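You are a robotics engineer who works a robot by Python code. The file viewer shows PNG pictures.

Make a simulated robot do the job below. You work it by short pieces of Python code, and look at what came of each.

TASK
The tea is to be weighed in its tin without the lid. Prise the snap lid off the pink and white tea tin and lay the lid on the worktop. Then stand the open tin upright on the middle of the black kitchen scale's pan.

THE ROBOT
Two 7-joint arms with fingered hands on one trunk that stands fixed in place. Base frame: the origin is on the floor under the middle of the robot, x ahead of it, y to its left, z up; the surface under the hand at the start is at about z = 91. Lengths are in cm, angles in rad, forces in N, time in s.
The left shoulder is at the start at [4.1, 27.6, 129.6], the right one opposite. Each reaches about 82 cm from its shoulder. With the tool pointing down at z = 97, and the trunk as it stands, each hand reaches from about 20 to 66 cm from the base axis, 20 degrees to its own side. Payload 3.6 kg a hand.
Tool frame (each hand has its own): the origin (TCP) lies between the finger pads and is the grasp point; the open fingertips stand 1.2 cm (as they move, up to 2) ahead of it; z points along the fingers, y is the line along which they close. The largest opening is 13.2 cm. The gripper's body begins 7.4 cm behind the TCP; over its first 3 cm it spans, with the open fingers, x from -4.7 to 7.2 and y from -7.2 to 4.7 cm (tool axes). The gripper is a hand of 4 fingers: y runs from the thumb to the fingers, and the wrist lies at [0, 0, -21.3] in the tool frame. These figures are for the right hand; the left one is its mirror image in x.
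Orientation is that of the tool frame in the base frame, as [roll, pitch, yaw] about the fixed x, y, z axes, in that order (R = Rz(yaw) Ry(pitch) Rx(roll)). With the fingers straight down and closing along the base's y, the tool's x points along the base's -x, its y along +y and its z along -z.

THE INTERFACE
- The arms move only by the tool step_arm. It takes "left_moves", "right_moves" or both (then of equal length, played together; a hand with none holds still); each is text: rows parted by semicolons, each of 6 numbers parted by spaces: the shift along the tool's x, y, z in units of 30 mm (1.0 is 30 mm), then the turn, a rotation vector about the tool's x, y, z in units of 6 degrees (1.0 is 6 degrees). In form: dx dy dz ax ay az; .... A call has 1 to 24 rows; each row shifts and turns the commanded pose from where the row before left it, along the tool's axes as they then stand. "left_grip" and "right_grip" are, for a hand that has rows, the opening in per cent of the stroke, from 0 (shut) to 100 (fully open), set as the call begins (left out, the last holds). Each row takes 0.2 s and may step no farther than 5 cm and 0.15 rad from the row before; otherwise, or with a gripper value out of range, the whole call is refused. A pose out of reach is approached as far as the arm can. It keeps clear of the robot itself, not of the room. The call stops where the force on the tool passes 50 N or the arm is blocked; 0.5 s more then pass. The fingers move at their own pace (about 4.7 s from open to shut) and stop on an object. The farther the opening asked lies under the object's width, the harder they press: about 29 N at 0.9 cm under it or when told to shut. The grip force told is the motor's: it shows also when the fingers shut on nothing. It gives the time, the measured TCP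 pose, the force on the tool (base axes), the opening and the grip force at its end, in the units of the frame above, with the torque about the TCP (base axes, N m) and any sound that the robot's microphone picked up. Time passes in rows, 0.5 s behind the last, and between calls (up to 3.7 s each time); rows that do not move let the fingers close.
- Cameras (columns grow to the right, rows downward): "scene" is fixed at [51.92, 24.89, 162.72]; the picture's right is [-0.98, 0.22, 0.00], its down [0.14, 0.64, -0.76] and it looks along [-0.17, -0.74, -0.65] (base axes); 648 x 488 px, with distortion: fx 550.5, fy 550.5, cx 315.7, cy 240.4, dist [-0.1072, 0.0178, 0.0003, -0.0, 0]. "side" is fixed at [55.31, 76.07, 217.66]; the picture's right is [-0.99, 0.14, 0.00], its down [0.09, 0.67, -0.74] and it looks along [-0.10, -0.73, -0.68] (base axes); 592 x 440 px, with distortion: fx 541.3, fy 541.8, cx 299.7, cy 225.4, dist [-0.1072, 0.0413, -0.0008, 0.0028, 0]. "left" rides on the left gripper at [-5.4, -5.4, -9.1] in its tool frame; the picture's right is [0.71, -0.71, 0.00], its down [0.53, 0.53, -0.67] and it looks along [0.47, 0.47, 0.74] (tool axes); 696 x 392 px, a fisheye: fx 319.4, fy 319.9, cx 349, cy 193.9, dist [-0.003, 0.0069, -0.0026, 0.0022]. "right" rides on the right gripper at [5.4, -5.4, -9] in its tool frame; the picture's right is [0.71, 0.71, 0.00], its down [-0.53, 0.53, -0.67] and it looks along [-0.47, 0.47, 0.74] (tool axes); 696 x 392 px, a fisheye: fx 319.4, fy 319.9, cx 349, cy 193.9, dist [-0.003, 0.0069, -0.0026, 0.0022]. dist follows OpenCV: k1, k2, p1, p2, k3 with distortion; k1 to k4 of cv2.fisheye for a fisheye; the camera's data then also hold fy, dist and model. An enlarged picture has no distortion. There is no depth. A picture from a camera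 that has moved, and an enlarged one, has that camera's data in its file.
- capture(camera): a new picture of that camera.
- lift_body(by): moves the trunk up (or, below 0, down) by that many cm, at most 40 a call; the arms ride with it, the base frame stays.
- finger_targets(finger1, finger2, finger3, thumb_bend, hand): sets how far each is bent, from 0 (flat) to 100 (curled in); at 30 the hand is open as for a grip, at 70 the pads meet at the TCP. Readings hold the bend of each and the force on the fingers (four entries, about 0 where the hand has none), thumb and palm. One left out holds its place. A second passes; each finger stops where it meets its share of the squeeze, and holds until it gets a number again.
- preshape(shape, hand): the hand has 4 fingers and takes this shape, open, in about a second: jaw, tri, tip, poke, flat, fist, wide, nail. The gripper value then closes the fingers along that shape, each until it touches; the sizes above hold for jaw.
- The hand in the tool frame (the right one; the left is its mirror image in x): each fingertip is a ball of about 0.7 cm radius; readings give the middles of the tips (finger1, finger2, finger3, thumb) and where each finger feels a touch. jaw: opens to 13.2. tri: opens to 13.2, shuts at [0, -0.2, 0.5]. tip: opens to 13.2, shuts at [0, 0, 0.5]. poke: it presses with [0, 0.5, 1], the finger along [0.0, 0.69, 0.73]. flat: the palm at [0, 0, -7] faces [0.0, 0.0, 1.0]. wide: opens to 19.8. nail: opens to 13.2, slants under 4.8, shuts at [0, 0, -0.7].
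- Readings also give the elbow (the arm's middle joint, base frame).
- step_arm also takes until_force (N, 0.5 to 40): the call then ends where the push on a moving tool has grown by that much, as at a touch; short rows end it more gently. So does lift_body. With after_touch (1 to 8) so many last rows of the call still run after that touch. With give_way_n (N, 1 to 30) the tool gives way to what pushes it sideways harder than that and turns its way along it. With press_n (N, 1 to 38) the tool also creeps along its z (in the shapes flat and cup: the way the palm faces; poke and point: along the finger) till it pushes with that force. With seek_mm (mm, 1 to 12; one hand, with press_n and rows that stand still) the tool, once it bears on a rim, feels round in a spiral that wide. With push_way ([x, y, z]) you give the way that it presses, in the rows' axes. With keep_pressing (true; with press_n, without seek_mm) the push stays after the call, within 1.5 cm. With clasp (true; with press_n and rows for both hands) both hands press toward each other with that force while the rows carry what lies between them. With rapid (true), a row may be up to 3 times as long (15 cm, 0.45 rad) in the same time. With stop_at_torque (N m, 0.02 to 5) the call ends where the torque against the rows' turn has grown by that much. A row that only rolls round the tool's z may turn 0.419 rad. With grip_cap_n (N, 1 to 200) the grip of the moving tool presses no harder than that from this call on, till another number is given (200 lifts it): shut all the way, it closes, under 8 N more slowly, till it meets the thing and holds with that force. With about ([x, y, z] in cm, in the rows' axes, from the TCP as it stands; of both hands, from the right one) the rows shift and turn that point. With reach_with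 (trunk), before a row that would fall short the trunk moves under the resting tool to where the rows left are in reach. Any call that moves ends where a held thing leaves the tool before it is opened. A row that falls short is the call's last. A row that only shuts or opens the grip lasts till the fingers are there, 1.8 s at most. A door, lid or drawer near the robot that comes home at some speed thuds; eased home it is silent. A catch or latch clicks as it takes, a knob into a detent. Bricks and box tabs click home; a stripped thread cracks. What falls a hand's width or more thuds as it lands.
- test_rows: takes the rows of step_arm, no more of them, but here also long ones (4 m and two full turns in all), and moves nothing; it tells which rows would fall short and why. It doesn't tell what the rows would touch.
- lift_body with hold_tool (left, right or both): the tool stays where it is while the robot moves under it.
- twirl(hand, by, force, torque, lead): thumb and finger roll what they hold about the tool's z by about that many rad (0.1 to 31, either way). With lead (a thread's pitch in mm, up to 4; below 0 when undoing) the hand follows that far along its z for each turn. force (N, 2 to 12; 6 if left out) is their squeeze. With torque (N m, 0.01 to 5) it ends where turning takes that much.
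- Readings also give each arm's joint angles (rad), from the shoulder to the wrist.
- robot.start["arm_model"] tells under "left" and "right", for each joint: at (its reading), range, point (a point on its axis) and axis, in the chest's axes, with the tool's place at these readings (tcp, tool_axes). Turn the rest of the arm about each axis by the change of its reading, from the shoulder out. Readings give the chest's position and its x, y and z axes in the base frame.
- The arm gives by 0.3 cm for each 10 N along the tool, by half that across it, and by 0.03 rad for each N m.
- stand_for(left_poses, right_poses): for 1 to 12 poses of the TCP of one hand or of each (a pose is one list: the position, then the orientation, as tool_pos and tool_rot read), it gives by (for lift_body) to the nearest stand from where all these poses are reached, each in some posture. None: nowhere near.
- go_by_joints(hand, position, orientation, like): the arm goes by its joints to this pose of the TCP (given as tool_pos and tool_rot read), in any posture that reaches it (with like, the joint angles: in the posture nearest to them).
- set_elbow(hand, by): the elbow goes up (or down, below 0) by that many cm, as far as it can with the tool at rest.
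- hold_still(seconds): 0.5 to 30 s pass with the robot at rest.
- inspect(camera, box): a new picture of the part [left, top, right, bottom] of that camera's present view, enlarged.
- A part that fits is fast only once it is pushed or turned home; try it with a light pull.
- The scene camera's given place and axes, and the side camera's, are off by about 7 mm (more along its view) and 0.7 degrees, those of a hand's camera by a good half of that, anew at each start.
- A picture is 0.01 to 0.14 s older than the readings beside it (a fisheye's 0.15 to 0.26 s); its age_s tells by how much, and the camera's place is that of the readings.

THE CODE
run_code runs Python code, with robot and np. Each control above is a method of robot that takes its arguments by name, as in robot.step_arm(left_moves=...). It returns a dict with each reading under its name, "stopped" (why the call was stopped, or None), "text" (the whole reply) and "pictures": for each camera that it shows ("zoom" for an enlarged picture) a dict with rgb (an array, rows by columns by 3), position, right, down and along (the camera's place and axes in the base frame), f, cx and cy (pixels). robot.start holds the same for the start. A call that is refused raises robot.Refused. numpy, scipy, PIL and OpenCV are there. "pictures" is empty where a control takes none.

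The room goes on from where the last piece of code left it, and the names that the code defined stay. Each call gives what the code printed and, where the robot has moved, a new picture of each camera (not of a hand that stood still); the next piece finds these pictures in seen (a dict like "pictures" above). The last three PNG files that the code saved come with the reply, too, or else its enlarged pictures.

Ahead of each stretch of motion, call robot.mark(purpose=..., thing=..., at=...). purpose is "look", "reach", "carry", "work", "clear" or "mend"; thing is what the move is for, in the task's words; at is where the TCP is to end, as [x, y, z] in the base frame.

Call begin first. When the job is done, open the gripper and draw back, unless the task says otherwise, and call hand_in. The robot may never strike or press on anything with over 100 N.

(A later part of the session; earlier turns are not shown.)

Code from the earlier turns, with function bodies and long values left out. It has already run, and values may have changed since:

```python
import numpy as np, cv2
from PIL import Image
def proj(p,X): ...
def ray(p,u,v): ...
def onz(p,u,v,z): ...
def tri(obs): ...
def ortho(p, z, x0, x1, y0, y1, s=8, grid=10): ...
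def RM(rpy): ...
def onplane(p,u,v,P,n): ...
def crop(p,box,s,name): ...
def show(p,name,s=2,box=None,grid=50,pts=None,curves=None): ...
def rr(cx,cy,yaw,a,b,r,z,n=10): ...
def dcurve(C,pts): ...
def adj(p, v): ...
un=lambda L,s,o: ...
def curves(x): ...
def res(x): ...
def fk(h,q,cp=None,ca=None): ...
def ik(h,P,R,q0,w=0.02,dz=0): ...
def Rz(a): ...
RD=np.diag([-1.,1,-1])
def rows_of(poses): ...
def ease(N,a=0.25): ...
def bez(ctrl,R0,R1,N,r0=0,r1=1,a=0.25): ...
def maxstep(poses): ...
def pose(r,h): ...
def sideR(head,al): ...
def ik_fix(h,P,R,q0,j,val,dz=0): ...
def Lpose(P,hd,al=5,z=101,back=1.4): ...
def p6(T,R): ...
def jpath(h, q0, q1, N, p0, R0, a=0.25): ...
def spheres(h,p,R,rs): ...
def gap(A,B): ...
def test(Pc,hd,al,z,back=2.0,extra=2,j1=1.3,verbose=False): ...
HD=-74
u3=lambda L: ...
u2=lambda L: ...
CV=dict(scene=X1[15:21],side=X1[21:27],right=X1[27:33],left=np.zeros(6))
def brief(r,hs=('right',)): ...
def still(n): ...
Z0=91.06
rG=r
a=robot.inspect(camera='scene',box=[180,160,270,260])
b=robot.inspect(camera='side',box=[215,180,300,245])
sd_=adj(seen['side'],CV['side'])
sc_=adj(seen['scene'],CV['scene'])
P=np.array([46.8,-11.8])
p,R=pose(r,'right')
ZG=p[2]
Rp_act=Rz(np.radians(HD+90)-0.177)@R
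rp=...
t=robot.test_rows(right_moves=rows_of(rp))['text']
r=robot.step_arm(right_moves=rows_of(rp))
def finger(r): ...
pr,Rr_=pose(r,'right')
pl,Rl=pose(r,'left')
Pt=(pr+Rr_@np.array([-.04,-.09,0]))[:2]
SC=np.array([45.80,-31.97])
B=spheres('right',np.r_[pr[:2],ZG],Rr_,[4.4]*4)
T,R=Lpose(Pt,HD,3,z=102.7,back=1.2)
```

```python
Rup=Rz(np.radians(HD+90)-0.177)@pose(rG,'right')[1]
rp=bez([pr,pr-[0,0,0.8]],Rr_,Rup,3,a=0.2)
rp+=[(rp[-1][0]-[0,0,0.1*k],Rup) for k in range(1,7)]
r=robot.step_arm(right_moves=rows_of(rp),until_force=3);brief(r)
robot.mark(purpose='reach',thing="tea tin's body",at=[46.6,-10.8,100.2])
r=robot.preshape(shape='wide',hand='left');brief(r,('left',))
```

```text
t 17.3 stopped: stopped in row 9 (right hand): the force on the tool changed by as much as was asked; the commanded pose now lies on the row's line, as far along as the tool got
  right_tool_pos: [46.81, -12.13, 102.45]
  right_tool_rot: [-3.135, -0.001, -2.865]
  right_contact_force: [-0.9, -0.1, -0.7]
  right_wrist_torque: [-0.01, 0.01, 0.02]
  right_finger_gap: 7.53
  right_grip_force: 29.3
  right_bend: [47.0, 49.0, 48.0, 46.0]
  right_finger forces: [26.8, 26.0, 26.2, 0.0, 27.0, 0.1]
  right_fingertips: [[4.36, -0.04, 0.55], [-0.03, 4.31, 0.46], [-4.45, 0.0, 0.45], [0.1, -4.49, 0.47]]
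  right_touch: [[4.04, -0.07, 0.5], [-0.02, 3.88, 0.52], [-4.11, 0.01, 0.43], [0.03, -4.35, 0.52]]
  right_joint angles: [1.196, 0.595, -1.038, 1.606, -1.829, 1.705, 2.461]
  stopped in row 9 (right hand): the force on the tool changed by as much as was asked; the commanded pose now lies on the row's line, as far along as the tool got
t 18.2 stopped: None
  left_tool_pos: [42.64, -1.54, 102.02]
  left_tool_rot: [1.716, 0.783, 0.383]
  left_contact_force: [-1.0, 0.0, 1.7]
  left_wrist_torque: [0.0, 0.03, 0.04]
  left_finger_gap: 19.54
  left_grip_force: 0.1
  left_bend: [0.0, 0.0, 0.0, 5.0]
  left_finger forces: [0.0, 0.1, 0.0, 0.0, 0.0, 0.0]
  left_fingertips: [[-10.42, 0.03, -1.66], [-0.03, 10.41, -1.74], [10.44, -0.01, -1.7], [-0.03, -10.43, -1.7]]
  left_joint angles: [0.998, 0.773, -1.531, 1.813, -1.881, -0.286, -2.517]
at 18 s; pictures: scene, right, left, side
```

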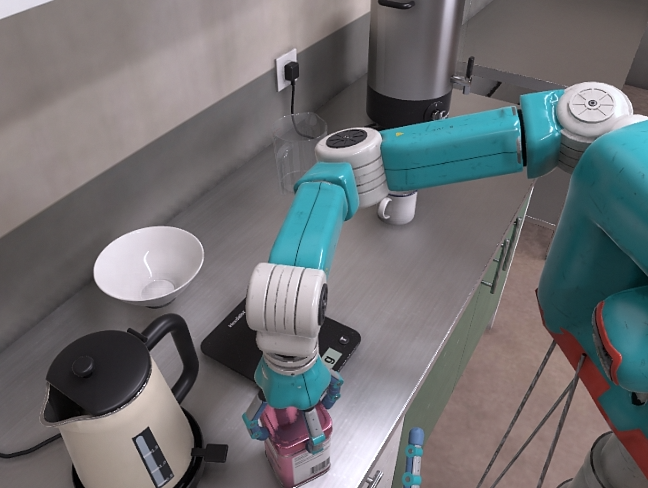

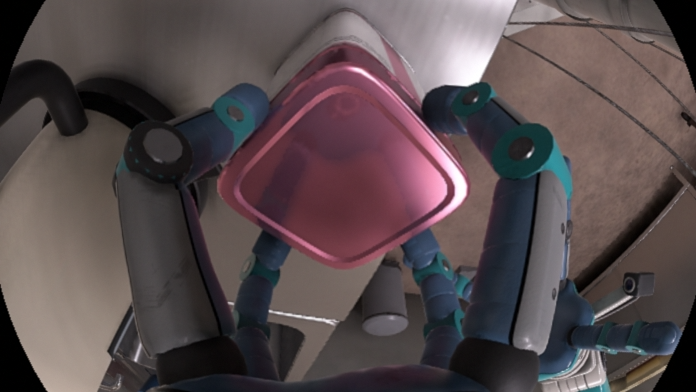

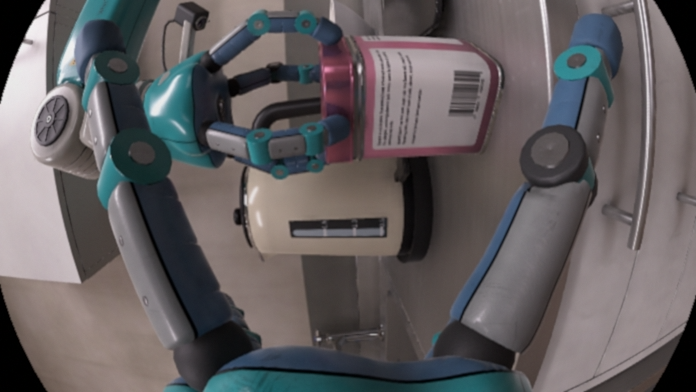

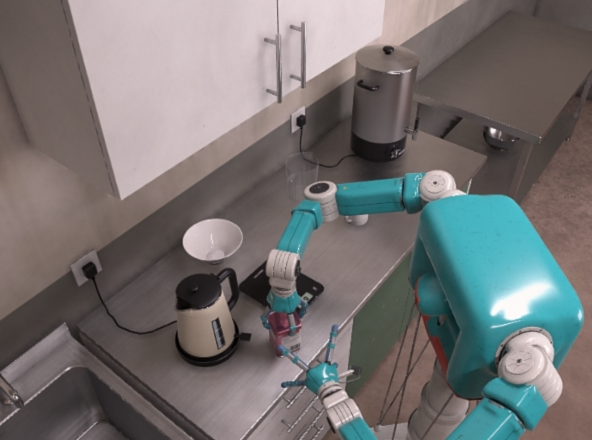

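```python
r=robot.finger_targets(finger3=30,thumb_bend=30,hand='left');brief(r,('left',))
```

```text
t 19.5 stopped: None
  left_tool_pos: [42.65, -1.54, 102.03]
  left_tool_rot: [1.715, 0.784, 0.384]
  left_contact_force: [0.3, 0.3, -0.4]
  left_mean force: [-0.03, -0.01, 0.04]
  left_wrist_torque: [-0.01, -0.03, -0.02]
  left_finger_gap: 11.41
  left_grip_force: 0.1
  left_bend: [0.0, 0.0, 30.0, 7.0]
  left_finger forces: [0.1, 0.1, 0.0, 0.1, 0.1, 0.0]
  left_fingertips: [[-10.39, 0.0, -1.78], [-0.02, 10.4, -1.84], [7.25, 0.03, 0.47], [0.02, -7.33, 0.5]]
  left_joint angles: [0.998, 0.773, -1.531, 1.813, -1.881, -0.286, -2.517]
at 20 s; pictures: scene, left, side
```

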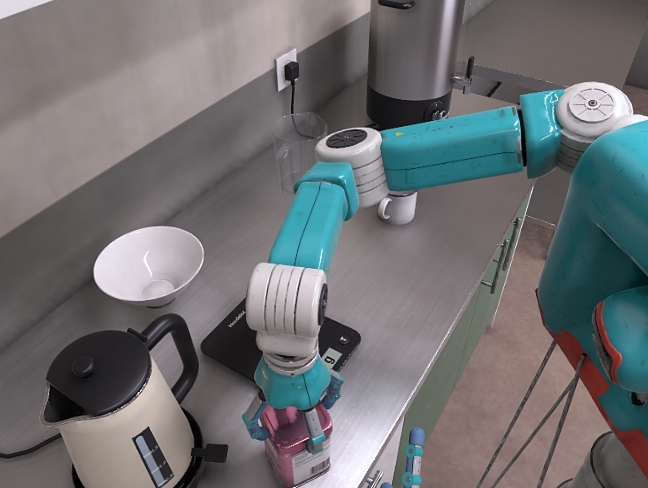

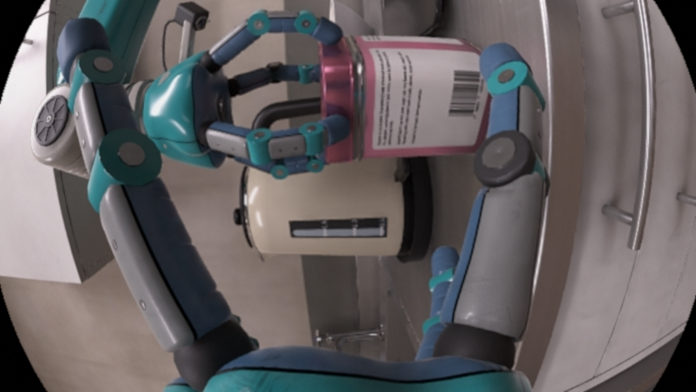

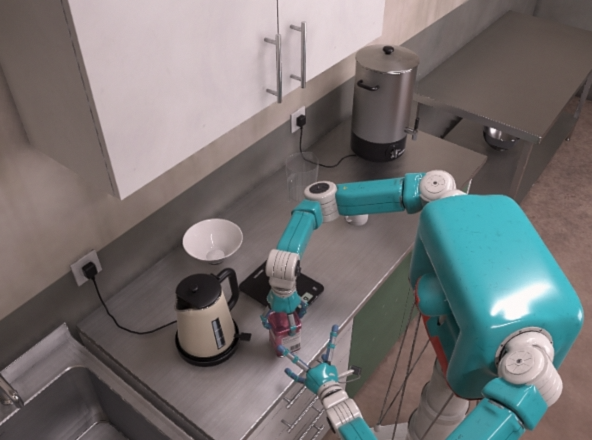

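```python
pr,Rr_=pose(r,'right');pl,Rl=pose(r,'left')
Pt=(pr+Rr_@np.array([-.04,-.09,5]))[:2];print(pr,Pt)
YT=np.arctan2(-Rr_[1,0],-Rr_[0,0]);print(np.degrees(YT))
def tincurves(Pt,yaw,z0=Z0): return [rr(*Pt,yaw,7.56,7.56,1.34,z0+11.47),rr(*Pt,yaw,7.66,7.66,1.34,z0+9.85),rr(*Pt,yaw,7.46,7.46,1.34,z0+.05)]
c=seen['left'];W=np.vstack([pl+np.array(r['left_fingertips'])@Rl.T,pr+np.array(r['right_fingertips'])@Rr_.T])
show(c,'a.png',3,(180,0,600,300),0,curves=tincurves(Pt,YT),pts=proj(c,W))
a=robot.inspect(camera='side',box=[245,290,365,410])['pictures']['zoom'];c=adj(a,CV['side'])
show(c,'b.png',2,None,0,curves=tincurves(Pt,YT),pts=proj(c,W))
al,a_,off=2,4.8,1.0;al_=np.radians(al)
TL,RLg=Lpose(Pt,np.degrees(YT)-90,al,z=Z0+a_+4.3*np.cos(al_)+.55*np.sin(al_),back=off+0.55*np.cos(al_)-4.3*np.sin(al_))
print(TL,gap(spheres('left',TL,RLg,[10.5,10.5,7.3,7.3]),spheres('right',pr,Rr_,[4.4]*4)))
lp=bez([pl,TL-5*RLg[:,2],TL],Rl,RLg,10,0,0.6,a=0.4)
print(robot.test_rows(left_moves=rows_of(lp))['text'])
```

```text
[ 46.81 -12.12 102.45] [ 46.88 -12.23]
15.847591695019142
[ 46.5  -10.88 100.18] 1.629885507627992
every row is in reach
left fingertips at the last pose, as now bent (base frame): [[38.9, -11.4, 107.6], [53.1, -7.5, 107.6], [51.5, -9.8, 95.1], [41.6, -12.6, 95.0]]
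at 20 s; pictures: scene, side, a.png, b.png
```

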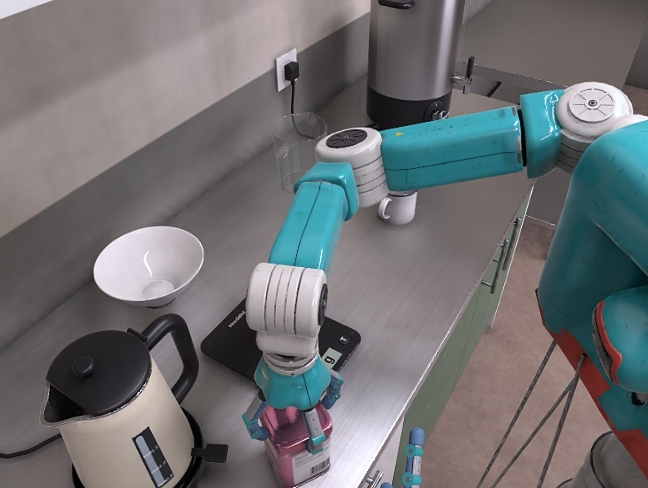

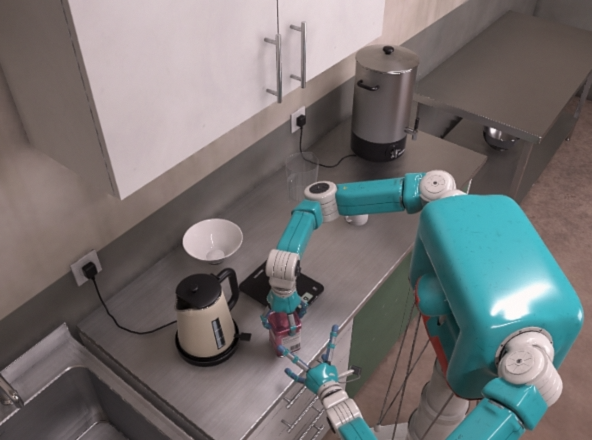

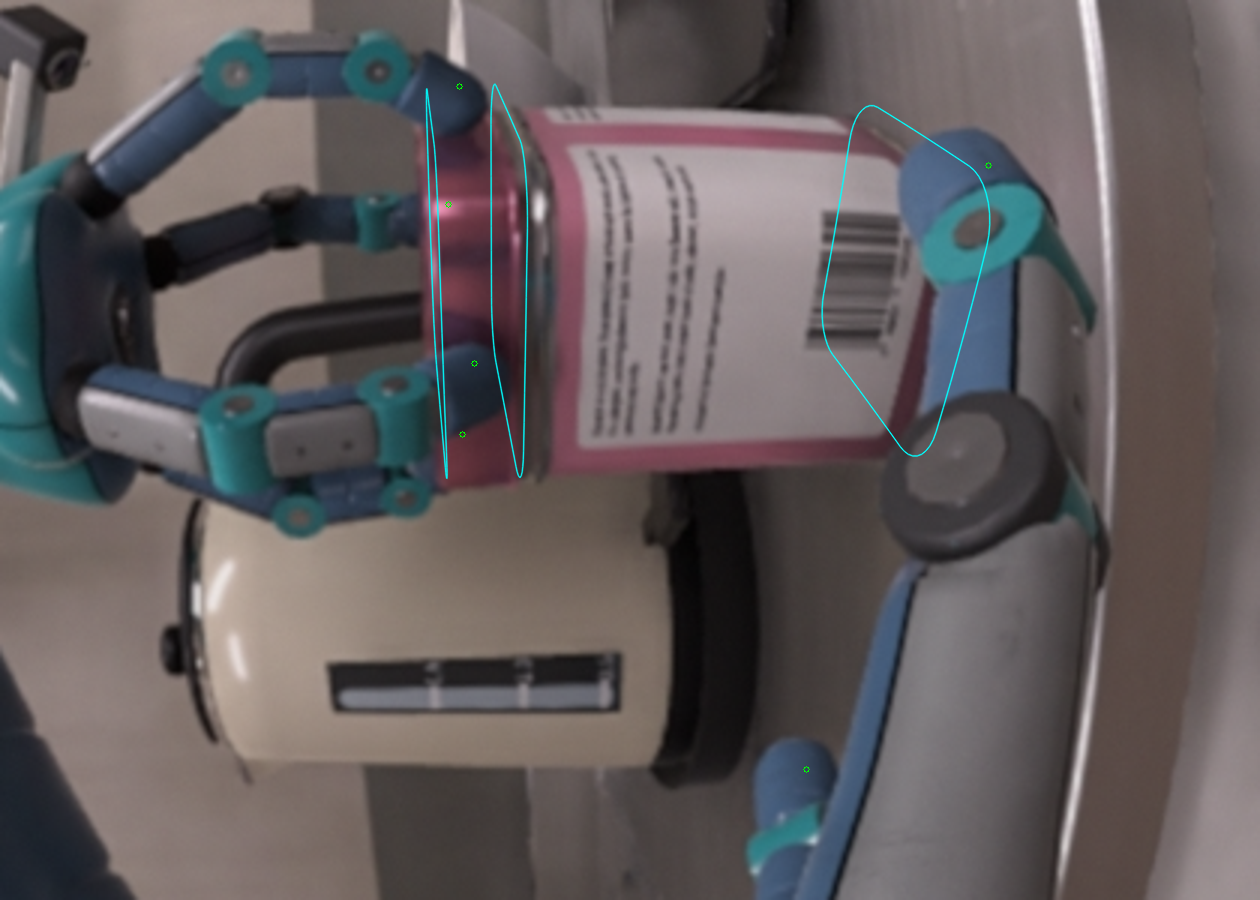

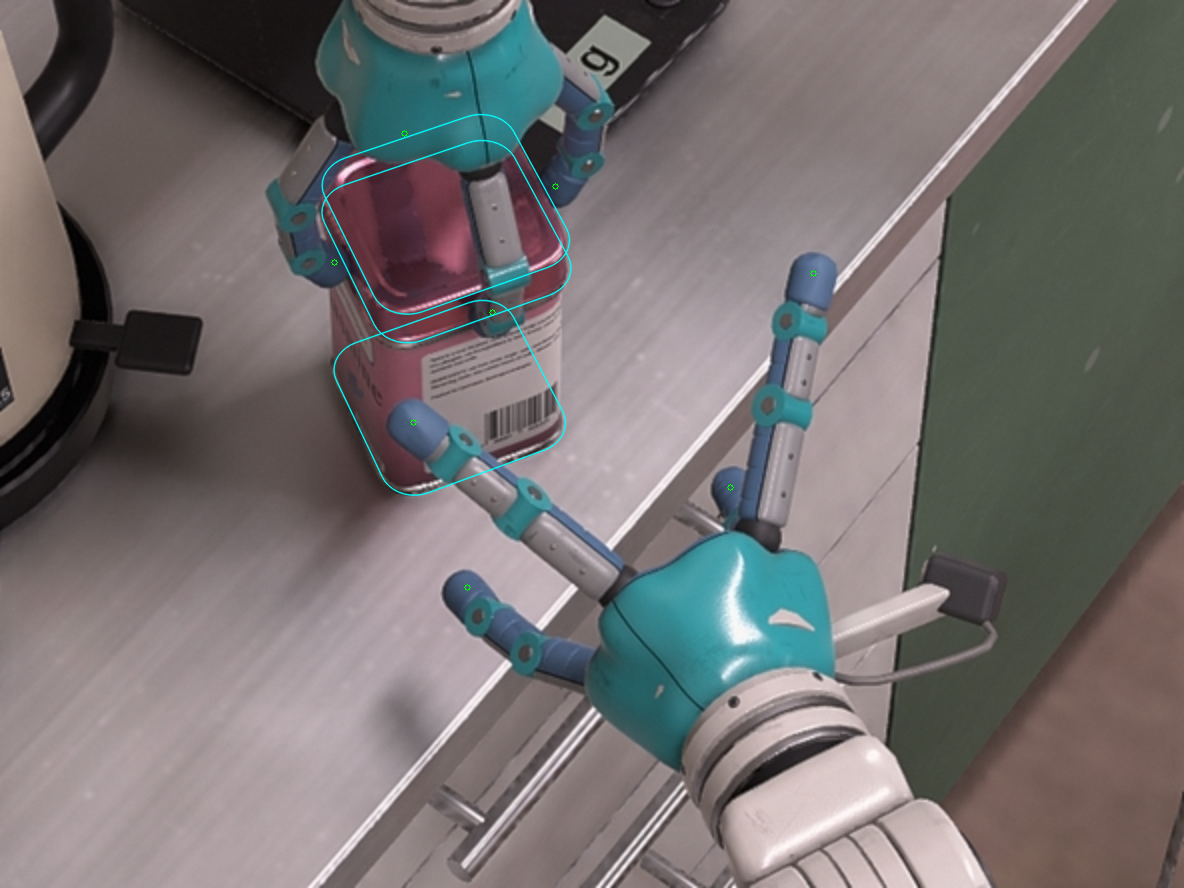

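```python
TL2=TL+np.array([0.05,0.05,0])
lp=bez([pl,TL2-5*RLg[:,2],TL2],Rl,RLg,10,0,0.6,a=0.4)
r=robot.step_arm(left_moves=rows_of(lp));brief(r,('left','right'))
```

```text
t 22.0 stopped: None
  left_tool_pos: [46.57, -11.06, 100.11]
  left_tool_rot: [1.628, 0.786, 0.315]
  left_contact_force: [0.1, 0.1, -0.5]
  left_wrist_torque: [0.01, 0.0, 0.05]
  left_finger_gap: 11.42
  left_grip_force: 0.0
  left_bend: [0.0, 0.0, 30.0, 7.0]
  left_finger forces: [0.0, 0.0, 0.0, 0.1, 0.0, 0.0]
  left_fingertips: [[-10.39, 0.0, -1.78], [-0.02, 10.4, -1.84], [7.25, 0.03, 0.47], [0.02, -7.33, 0.5]]
  left_joint angles: [1.066, 0.435, -1.571, 1.424, -1.957, -0.386, -2.382]
  right_tool_pos: [46.82, -12.12, 102.45]
  right_tool_rot: [-3.135, -0.001, -2.865]
  right_contact_force: [0.9, -0.7, -1.7]
  right_wrist_torque: [0.04, 0.04, 0.02]
  right_finger_gap: 7.53
  right_grip_force: 29.1
  right_bend: [47.0, 49.0, 48.0, 46.0]
  right_finger forces: [26.7, 27.0, 26.2, 0.1, 26.1, 0.0]
  right_fingertips: [[4.36, -0.04, 0.55], [-0.03, 4.31, 0.46], [-4.45, 0.0, 0.45], [0.1, -4.49, 0.47]]
  right_touch: [[4.04, -0.01, 0.48], [0.05, 3.89, 0.46], [-4.1, 0.05, 0.52], [0.03, -4.3, 0.52]]
  right_joint angles: [1.196, 0.595, -1.037, 1.606, -1.829, 1.705, 2.461]
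at 22 s; pictures: scene, left, side
```

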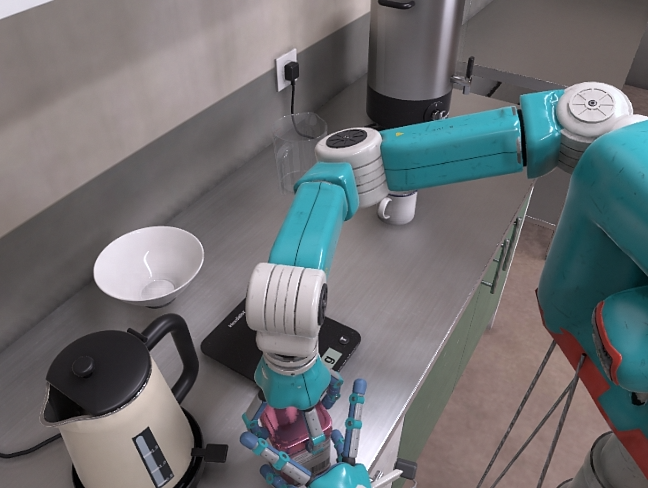

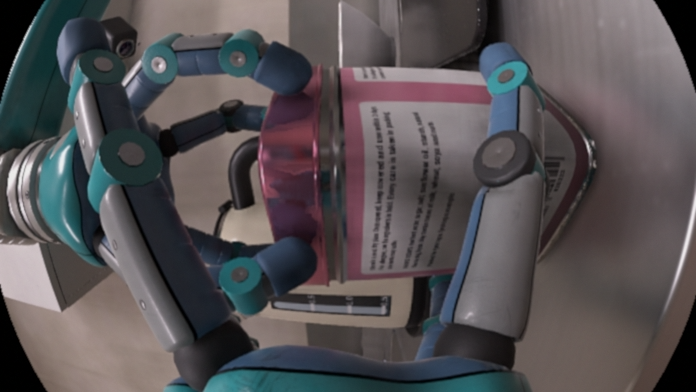

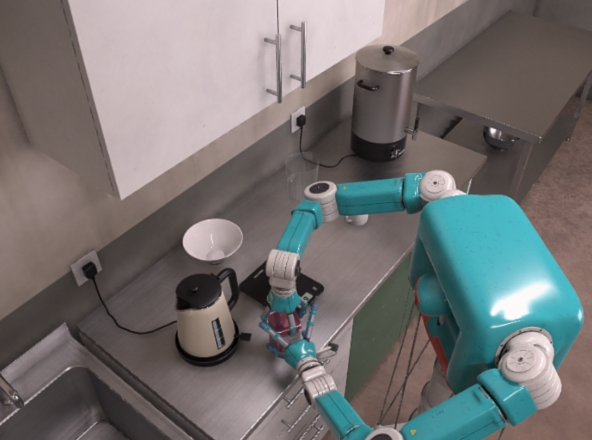

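```python
r=robot.finger_targets(finger3=49,thumb_bend=49,hand='left');brief(r,('left','right'))
a=robot.inspect(camera='side',box=[245,290,345,385])
```

```text
t 23.3 stopped: None
  left_tool_pos: [46.71, -10.82, 99.97]
  left_tool_rot: [1.63, 0.782, 0.323]
  left_contact_force: [4.5, 0.7, 0.3]
  left_mean force: [1.64, 0.35, -0.52]
  left_wrist_torque: [0.02, -0.02, 0.04]
  left_finger_gap: 11.02
  left_grip_force: 3.4
  left_bend: [0.0, 0.0, 41.0, 19.0]
  left_finger forces: [0.1, 0.1, 5.8, 0.0, 1.2, 0.0]
  left_fingertips: [[-10.39, 0.0, -1.78], [-0.02, 10.4, -1.84], [5.38, 0.04, 0.8], [-0.02, -6.55, 0.73]]
  left_touch: [-, -, [5.06, -0.32, 0.78], [0.45, -6.14, 0.52]]
  left_joint angles: [1.066, 0.435, -1.571, 1.421, -1.957, -0.386, -2.382]
  right_tool_pos: [46.84, -12.15, 102.32]
  right_tool_rot: [-3.135, -0.006, -2.864]
  right_contact_force: [-3.6, -1.0, 0.7]
  right_mean force: [-2.0, -0.66, -1.0]
  right_wrist_torque: [0.04, 0.17, 0.05]
  right_finger_gap: 7.53
  right_grip_force: 28.8
  right_bend: [47.0, 49.0, 48.0, 46.0]
  right_finger forces: [27.7, 27.1, 25.7, 0.0, 25.5, 0.1]
  right_fingertips: [[4.36, -0.04, 0.55], [-0.03, 4.31, 0.46], [-4.45, 0.0, 0.45], [0.1, -4.49, 0.47]]
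  right_touch: [[4.11, 0.06, 0.52], [-0.08, 3.89, 0.45], [-4.13, -0.03, 0.46], [0.0, -4.17, 0.53]]
  right_joint angles: [1.196, 0.595, -1.037, 1.606, -1.824, 1.709, 2.461]
at 23 s; pictures: scene, left, side, 085_zoom.png
```

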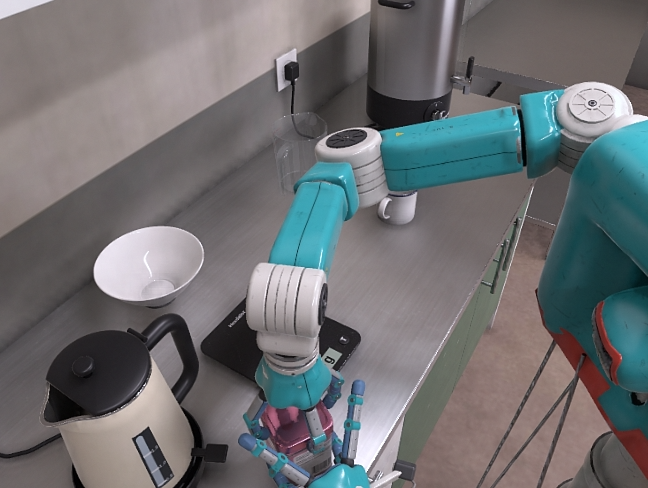

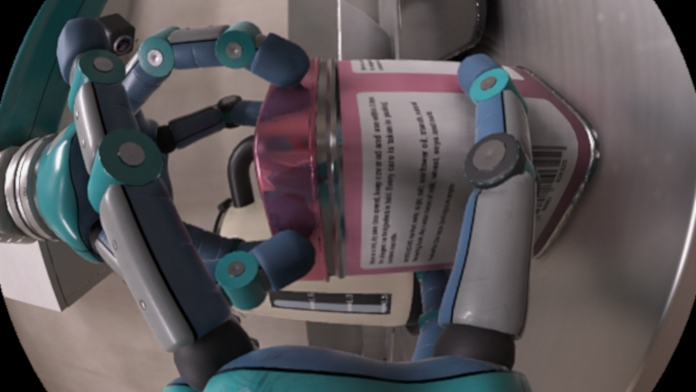

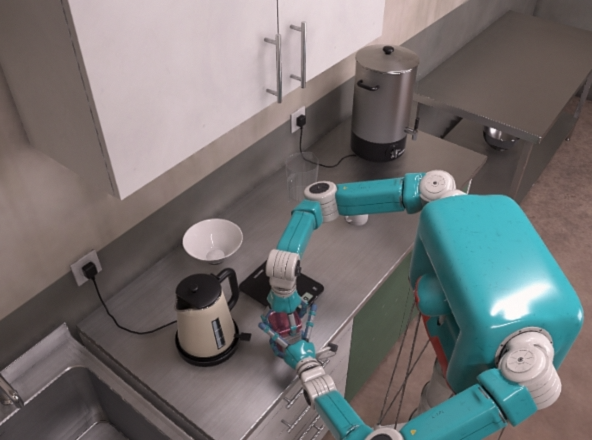

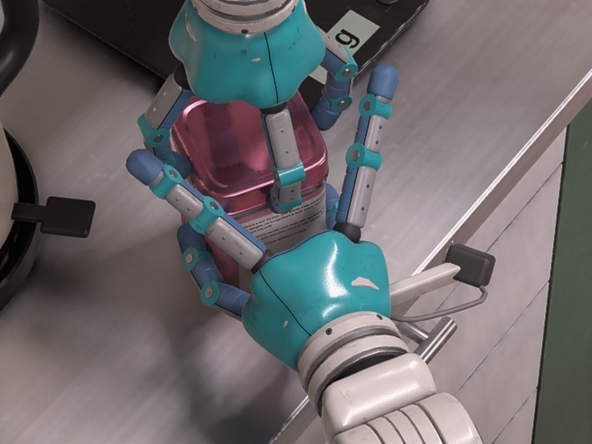

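```python
r=robot.hold_still(seconds=0.5);brief(r,('left','right'))
```

```text
t 23.8 stopped: None
  left_tool_pos: [46.76, -10.69, 99.88]
  left_tool_rot: [1.624, 0.781, 0.317]
  left_contact_force: [4.6, 1.5, 0.8]
  left_mean force: [5.09, 1.27, -1.81]
  left_wrist_torque: [0.05, -0.11, 0.02]
  left_finger_gap: 11.04
  left_grip_force: 4.0
  left_bend: [0.0, 0.0, 42.0, 28.0]
  left_finger forces: [0.0, 0.1, 6.6, 0.0, 1.9, 0.1]
  left_fingertips: [[-10.39, 0.0, -1.78], [-0.02, 10.4, -1.84], [5.21, 0.04, 0.8], [0.0, -6.6, 0.5]]
  left_touch: [-, -, [4.71, -0.31, 0.82], [0.47, -6.35, 0.52]]
  left_joint angles: [1.073, 0.433, -1.583, 1.414, -1.965, -0.401, -2.367]
  right_tool_pos: [46.77, -12.19, 102.49]
  right_tool_rot: [-3.135, -0.011, -2.861]
  right_contact_force: [-4.7, -1.8, 0.5]
  right_mean force: [-4.94, -1.42, 0.21]
  right_wrist_torque: [-0.03, 0.23, 0.03]
  right_finger_gap: 7.53
  right_grip_force: 29.2
  right_bend: [47.0, 49.0, 48.0, 46.0]
  right_finger forces: [27.8, 27.0, 25.5, 0.0, 25.7, 0.0]
  right_fingertips: [[4.36, -0.04, 0.55], [-0.03, 4.31, 0.46], [-4.45, 0.0, 0.45], [0.1, -4.49, 0.47]]
  right_touch: [[4.15, -0.07, 0.47], [0.02, 3.89, 0.49], [-4.08, 0.04, 0.54], [0.0, -4.3, 0.46]]
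  right_joint angles: [1.196, 0.595, -1.037, 1.606, -1.822, 1.71, 2.461]
at 24 s; pictures: scene, side
```

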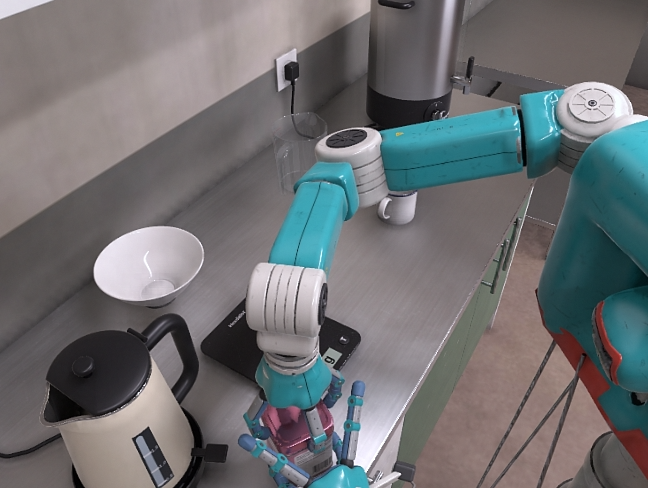

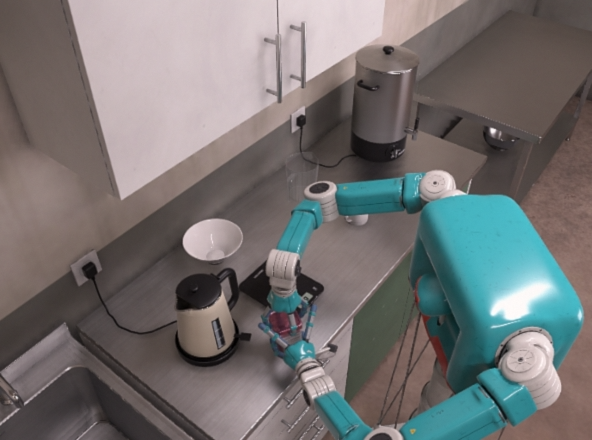

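```python
r=robot.hold_still(seconds=1.0);brief(r,('left','right'))
c=robot.capture(camera='left')['pictures']['left'];show(c,'a.png',2,None,0)
```

```text
t 24.8 stopped: None
  left_tool_pos: [46.63, -10.83, 99.92]
  left_tool_rot: [1.627, 0.778, 0.313]
  left_contact_force: [3.7, 1.7, -0.9]
  left_mean force: [3.7, 1.18, -0.24]
  left_wrist_torque: [0.11, -0.21, -0.01]
  left_finger_gap: 10.89
  left_grip_force: 9.3
  left_bend: [0.0, 0.0, 42.0, 31.0]
  left_finger forces: [0.0, 0.1, 11.7, 0.0, 7.8, 0.1]
  left_fingertips: [[-10.39, 0.0, -1.78], [-0.02, 10.4, -1.84], [5.32, -0.01, 0.82], [0.08, -6.32, 0.7]]
  left_touch: [-, -, [4.93, -0.35, 0.84], [0.38, -6.01, 0.59]]
  left_joint angles: [1.075, 0.433, -1.585, 1.414, -1.967, -0.401, -2.367]
  right_tool_pos: [46.82, -12.21, 102.51]
  right_tool_rot: [-3.135, -0.011, -2.861]
  right_contact_force: [-4.7, -0.6, 0.7]
  right_mean force: [-3.85, -1.24, 0.24]
  right_wrist_torque: [-0.05, 0.27, 0.08]
  right_finger_gap: 7.53
  right_grip_force: 28.8
  right_bend: [48.0, 49.0, 48.0, 46.0]
  right_finger forces: [28.5, 27.1, 26.3, 0.0, 25.7, 0.0]
  right_fingertips: [[4.36, -0.04, 0.55], [-0.03, 4.31, 0.46], [-4.45, 0.0, 0.45], [0.1, -4.49, 0.47]]
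  right_touch: [[4.1, 0.02, 0.52], [-0.03, 3.86, 0.42], [-4.1, 0.0, 0.53], [0.0, -4.33, 0.5]]
  right_joint angles: [1.196, 0.595, -1.037, 1.602, -1.82, 1.712, 2.457]
at 25 s; pictures: scene, side, a.png
```

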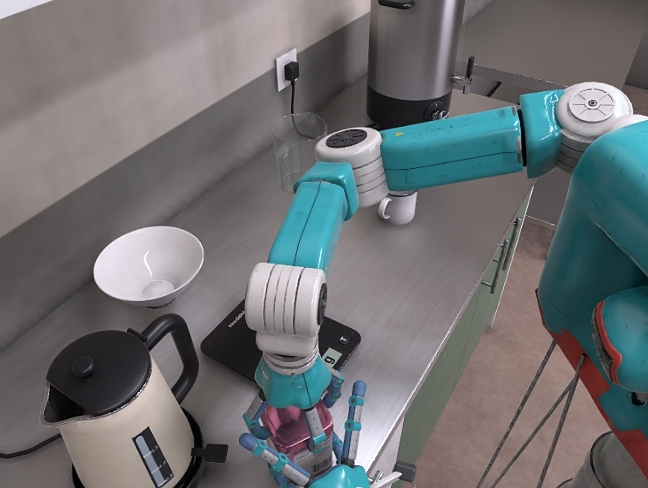

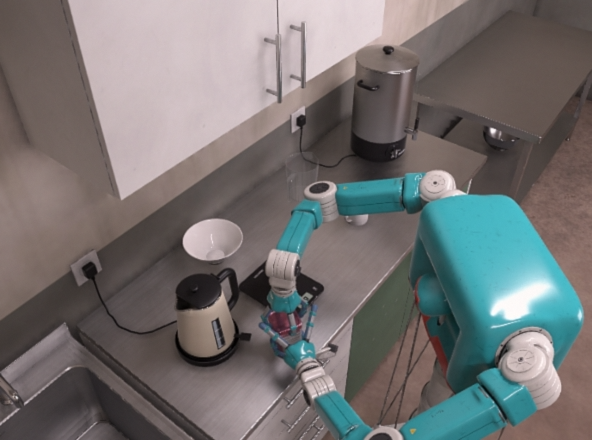

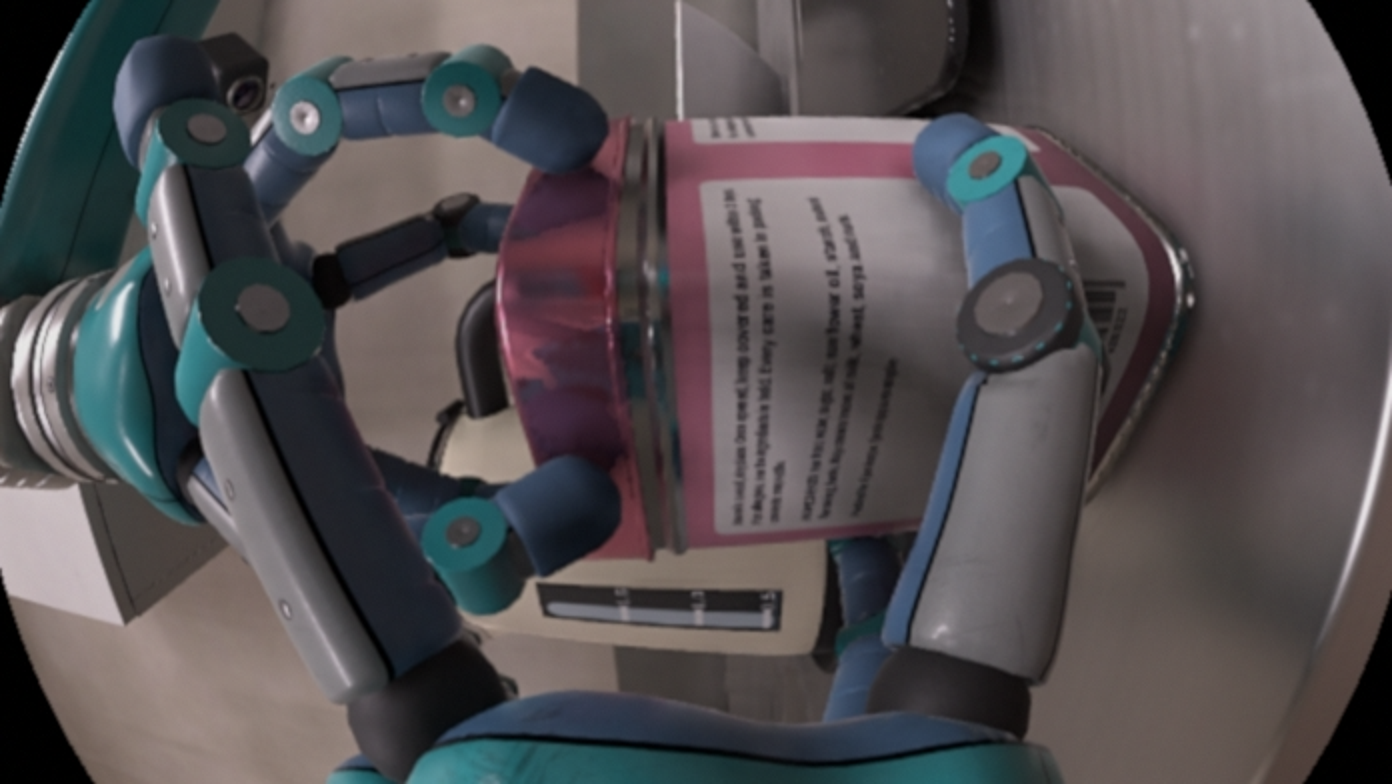

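```python
r=robot.finger_targets(finger3=55,thumb_bend=64,hand='left');brief(r,('left','right'))
```

```text
t 26.1 stopped: None
  left_tool_pos: [46.58, -10.83, 100.06]
  left_tool_rot: [1.623, 0.782, 0.312]
  left_contact_force: [4.0, 1.3, -0.2]
  left_mean force: [4.09, 0.98, 0.15]
  left_wrist_torque: [0.02, -0.11, 0.07]
  left_finger_gap: 10.95
  left_grip_force: 5.1
  left_bend: [0.0, 0.0, 42.0, 32.0]
  left_finger forces: [0.0, 0.1, 7.2, 0.0, 2.9, 0.1]
  left_fingertips: [[-10.39, 0.0, -1.78], [-0.02, 10.4, -1.84], [5.32, -0.01, 0.82], [0.0, -6.41, 0.52]]
  left_touch: [-, -, [5.0, -0.3, 0.79], [0.42, -6.03, 0.52]]
  left_joint angles: [1.072, 0.433, -1.581, 1.414, -1.965, -0.4, -2.37]
  right_tool_pos: [46.8, -12.17, 102.5]
  right_tool_rot: [-3.135, -0.011, -2.863]
  right_contact_force: [-3.5, -1.1, -0.2]
  right_mean force: [-3.97, -1.13, 0.01]
  right_wrist_torque: [-0.05, 0.26, 0.01]
  right_finger_gap: 7.53
  right_grip_force: 28.9
  right_bend: [47.0, 49.0, 48.0, 46.0]
  right_finger forces: [28.9, 27.1, 26.5, 0.1, 25.7, 0.0]
  right_fingertips: [[4.36, -0.04, 0.55], [-0.03, 4.31, 0.46], [-4.45, 0.0, 0.45], [0.1, -4.49, 0.47]]
  right_touch: [[4.03, -0.05, 0.49], [0.0, 3.98, 0.48], [-4.06, 0.03, 0.48], [0.05, -4.3, 0.49]]
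  right_joint angles: [1.196, 0.595, -1.037, 1.604, -1.822, 1.71, 2.461]
at 26 s; pictures: scene, side
```

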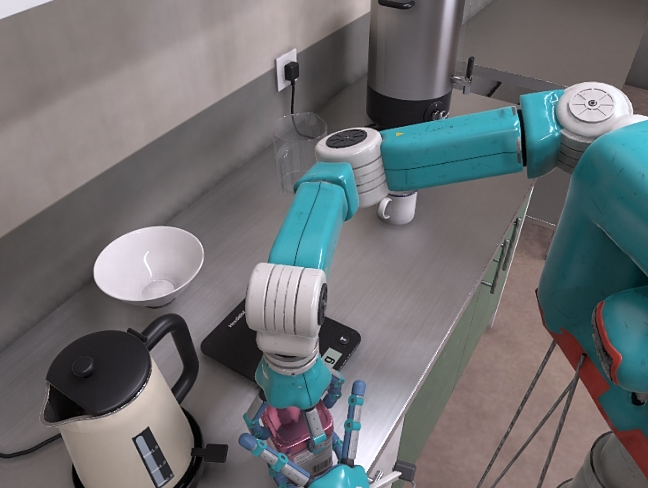

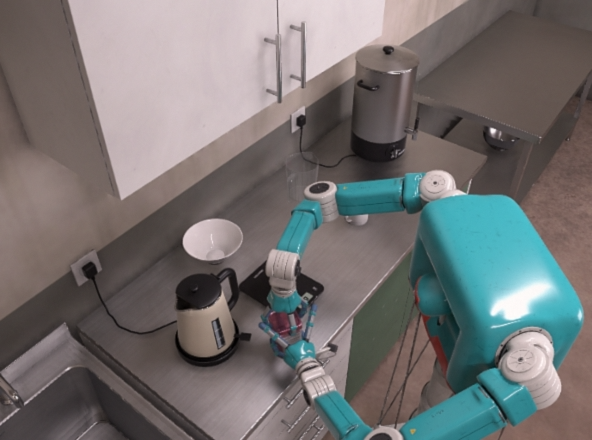

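```python
r=robot.hold_still(seconds=1.5);brief(r,('left','right'))
```

```text
t 27.6 stopped: None
  left_tool_pos: [46.58, -10.83, 100.06]
  left_tool_rot: [1.623, 0.782, 0.312]
  left_contact_force: [3.5, 1.4, 0.5]
  left_mean force: [4.05, 0.97, -0.2]
  left_wrist_torque: [0.06, -0.15, 0.05]
  left_finger_gap: 10.95
  left_grip_force: 5.0
  left_bend: [0.0, 0.0, 42.0, 32.0]
  left_finger forces: [0.0, 0.0, 7.2, 0.0, 2.8, 0.0]
  left_fingertips: [[-10.39, 0.0, -1.78], [-0.02, 10.4, -1.84], [5.32, -0.01, 0.82], [0.0, -6.41, 0.52]]
  left_touch: [-, -, [5.02, -0.31, 0.82], [0.44, -6.13, 0.45]]
  left_joint angles: [1.072, 0.433, -1.581, 1.414, -1.965, -0.4, -2.37]
  right_tool_pos: [46.8, -12.18, 102.5]
  right_tool_rot: [-3.135, -0.011, -2.863]
  right_contact_force: [-4.6, -0.3, -0.7]
  right_mean force: [-4.24, -0.99, -0.14]
  right_wrist_torque: [-0.04, 0.24, 0.01]
  right_finger_gap: 7.54
  right_grip_force: 29.3
  right_bend: [47.0, 49.0, 48.0, 46.0]
  right_finger forces: [28.9, 26.9, 26.4, 0.1, 24.7, 0.0]
  right_fingertips: [[4.36, -0.04, 0.55], [-0.03, 4.31, 0.46], [-4.45, 0.0, 0.45], [0.1, -4.49, 0.47]]
  right_touch: [[4.16, 0.0, 0.57], [0.04, 3.83, 0.48], [-4.15, 0.03, 0.5], [0.01, -4.3, 0.48]]
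  right_joint angles: [1.196, 0.595, -1.037, 1.604, -1.822, 1.71, 2.461]
at 28 s; pictures: scene, side
```

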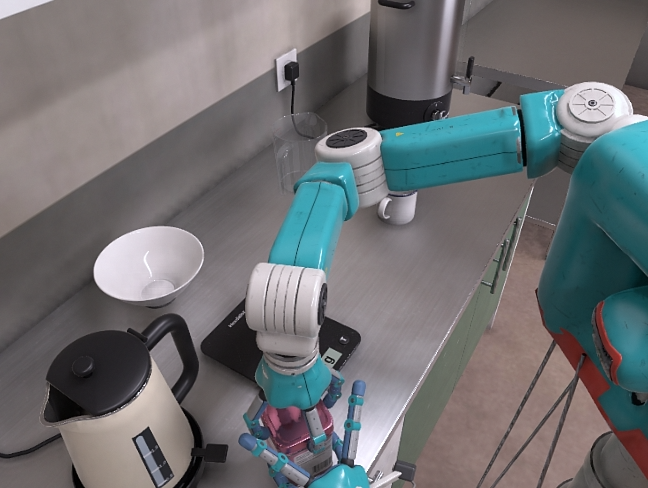

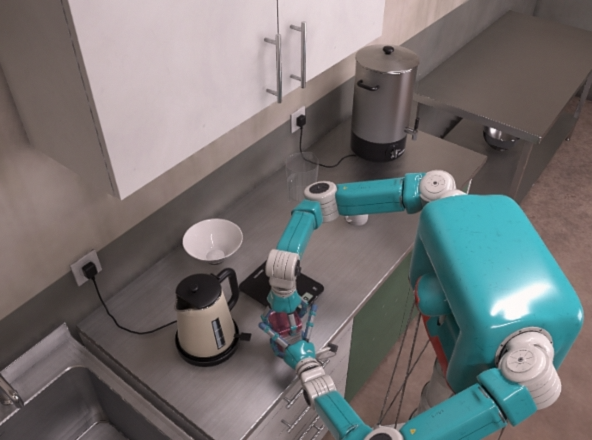

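```python
def fb(r):
    print('t',r['clock'],r['stopped'])
    for h in ('left','right'):
        print(' ',h,r[h+'_tool_pos'],r[h+'_tool_rot'],'F',r.get(h+'_mean force',r[h+'_contact_force']),'M',r[h+'_wrist_torque'],'fing',r[h+'_finger forces'])
    print('  ltips',r['left_fingertips'][2:],r['left_bend'],'rtips',r['right_fingertips'])
    for l in r['text'].split('\n'):
        if not l.startswith(('left','right','trunk','chest','clock')): print('  >>',l)
r=robot.finger_targets(thumb_bend=70,hand='left');fb(r)
```

```text
t 28.9 None
  left [46.54, -10.85, 100.06] [1.623, 0.78, 0.312] F [3.78, 0.73, -0.06] M [0.06, -0.22, 0.02] fing [0.1, 0.0, 8.8, 0.0, 5.1, 0.0]
  right [46.82, -12.18, 102.5] [-3.135, -0.011, -2.863] F [-3.63, -0.52, -0.39] M [-0.02, 0.29, 0.02] fing [28.7, 26.9, 26.8, 0.0, 24.6, 0.1]
  ltips [[5.32, -0.01, 0.82], [0.03, -6.36, 0.49]] [0.0, 0.0, 41.0, 32.0] rtips [[4.36, -0.04, 0.55], [-0.03, 4.31, 0.46], [-4.45, 0.0, 0.45], [0.1, -4.49, 0.47]]
at 29 s; pictures: scene, side
```

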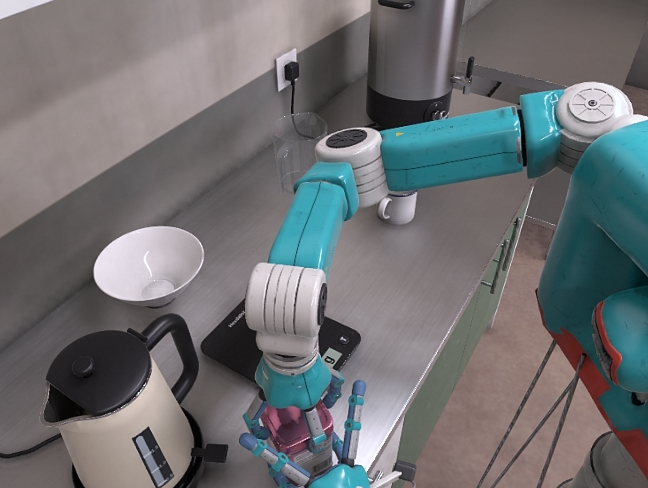

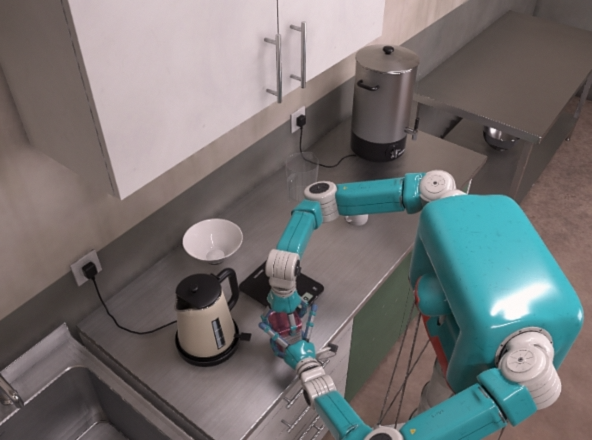

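```python
robot.mark(purpose='work',thing='snap lid of the tea tin',at=[46.8,-12.2,105.5])
pl,Rl=pose(r,'left')
hdir=np.array([np.sin(YT),-np.cos(YT),0]);lat=np.array([np.cos(YT),np.sin(YT),0])
d=0.08*lat+[0,0,-0.3]
lp=[(pl+d*s,Rl) for s in (0,.33,.67,1,1,1)]
r=robot.step_arm(left_moves=rows_of(lp));fb(r)
```

```text
t 30.4 None
  left [46.56, -10.84, 100.01] [1.62, 0.78, 0.309] F [2.85, 0.58, 0.0] M [0.06, -0.17, 0.07] fing [0.1, 0.0, 9.0, 0.0, 6.0, 0.0]
  right [46.81, -12.18, 102.49] [-3.135, -0.009, -2.863] F [-3.31, -0.78, -0.46] M [0.02, 0.23, 0.02] fing [28.7, 26.8, 26.9, 0.1, 24.7, 0.0]
  ltips [[5.32, -0.01, 0.82], [0.03, -6.36, 0.49]] [0.0, 0.0, 42.0, 32.0] rtips [[4.36, -0.04, 0.55], [-0.03, 4.31, 0.46], [-4.45, 0.0, 0.45], [0.1, -4.49, 0.47]]
at 30 s; pictures: scene, side
```

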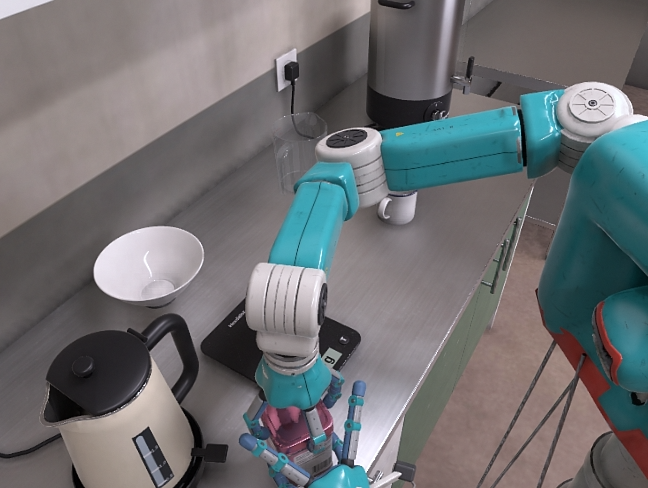

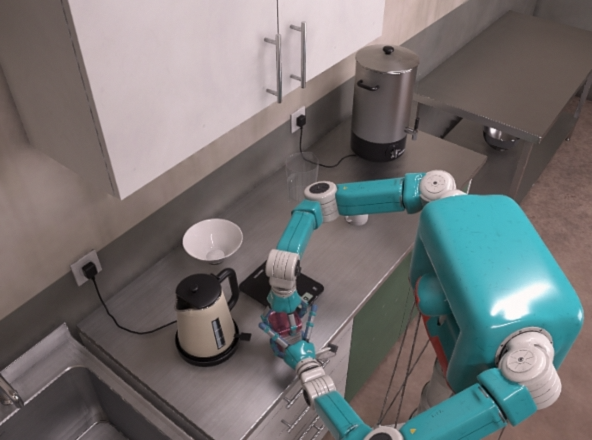

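```python
pl,Rl=pose(r,'left')
d=0.08*lat+[0,0,-0.9]
lp=[(pl+d*s,Rl) for s in np.linspace(0,1,9)]
r=robot.step_arm(left_moves=rows_of(lp),until_force=8);fb(r);print(r['left_joint angles'],r['left_touch'])
```

```text
t 32.6 stopped in row 8 (left hand): the force on the tool changed by as much as was asked; the commanded pose now lies on the row's line, as far along as the tool got
  left [46.69, -10.72, 99.79] [1.613, 0.782, 0.304] F [1.5, -0.8, 1.9] M [-0.07, -0.01, 0.02] fing [0.0, 0.0, 9.3, 0.0, 7.9, 0.0]
  right [46.76, -12.19, 102.46] [-3.135, -0.009, -2.864] F [-2.7, 0.8, -2.1] M [0.04, 0.06, 0.02] fing [28.7, 27.1, 27.8, 0.0, 23.6, 0.1]
  ltips [[5.26, 0.0, 0.71], [0.03, -6.36, 0.49]] [0.0, 0.0, 42.0, 32.0] rtips [[4.36, -0.04, 0.55], [-0.03, 4.31, 0.46], [-4.45, 0.0, 0.45], [0.1, -4.49, 0.47]]
  >> stopped in row 8 (left hand): the force on the tool changed by as much as was asked; the commanded pose now lies on the row's line, as far along as the tool got
[1.073, 0.428, -1.592, 1.4, -1.977, -0.421, -2.351] [None, None, [4.86, -0.35, 0.78], [0.27, -6.11, 0.42]]
at 33 s; pictures: scene, side
```

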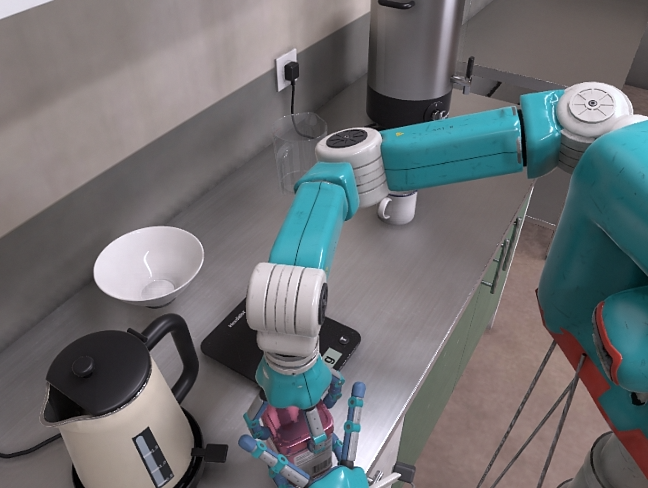

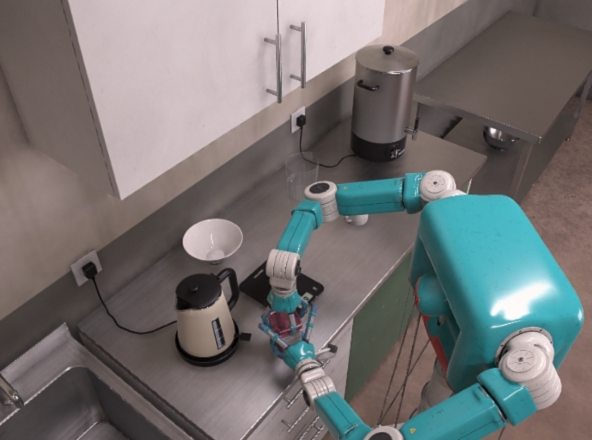

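```python
L0=robot.capture(camera='left')['pictures']['left']
pl,Rl=pose(r,'left')
d=np.array([0,0,-0.7])
lp=[(pl+d*s,Rl) for s in (0,.25,.5,.75,1,1,1)]
r=robot.step_arm(left_moves=rows_of(lp));fb(r);print(r['left_joint angles'],r['left_touch'],r['left_contact_force'])
L1=robot.capture(camera='left')['pictures']['left']
Image.fromarray(np.vstack([L0['rgb'][:300,200:650],L1['rgb'][:300,200:650]])).resize((900,1200)).save('a.png')
```

```text
t 34.3 None
  left [46.6, -10.94, 99.4] [1.606, 0.785, 0.3] F [1.5, -0.25, 10.85] M [-0.09, 0.02, 0.04] fing [0.1, 0.1, 12.8, 0.0, 11.1, 0.1]
  right [46.72, -12.19, 102.44] [-3.137, -0.006, -2.864] F [-2.04, -0.6, -2.72] M [0.02, 0.02, -0.04] fing [28.6, 27.0, 27.4, 0.1, 23.8, 0.1]
  ltips [[5.26, 0.0, 0.71], [0.03, -6.36, 0.49]] [0.0, 0.0, 42.0, 33.0] rtips [[4.36, -0.04, 0.55], [-0.03, 4.31, 0.46], [-4.45, 0.0, 0.45], [0.1, -4.49, 0.47]]
[1.07, 0.421, -1.599, 1.384, -1.984, -0.436, -2.342] [None, None, [4.91, -0.37, 0.78], [0.36, -5.95, 0.49]] [1.7, 0.3, 9.9]
at 34 s; pictures: scene, left, side, a.png
```

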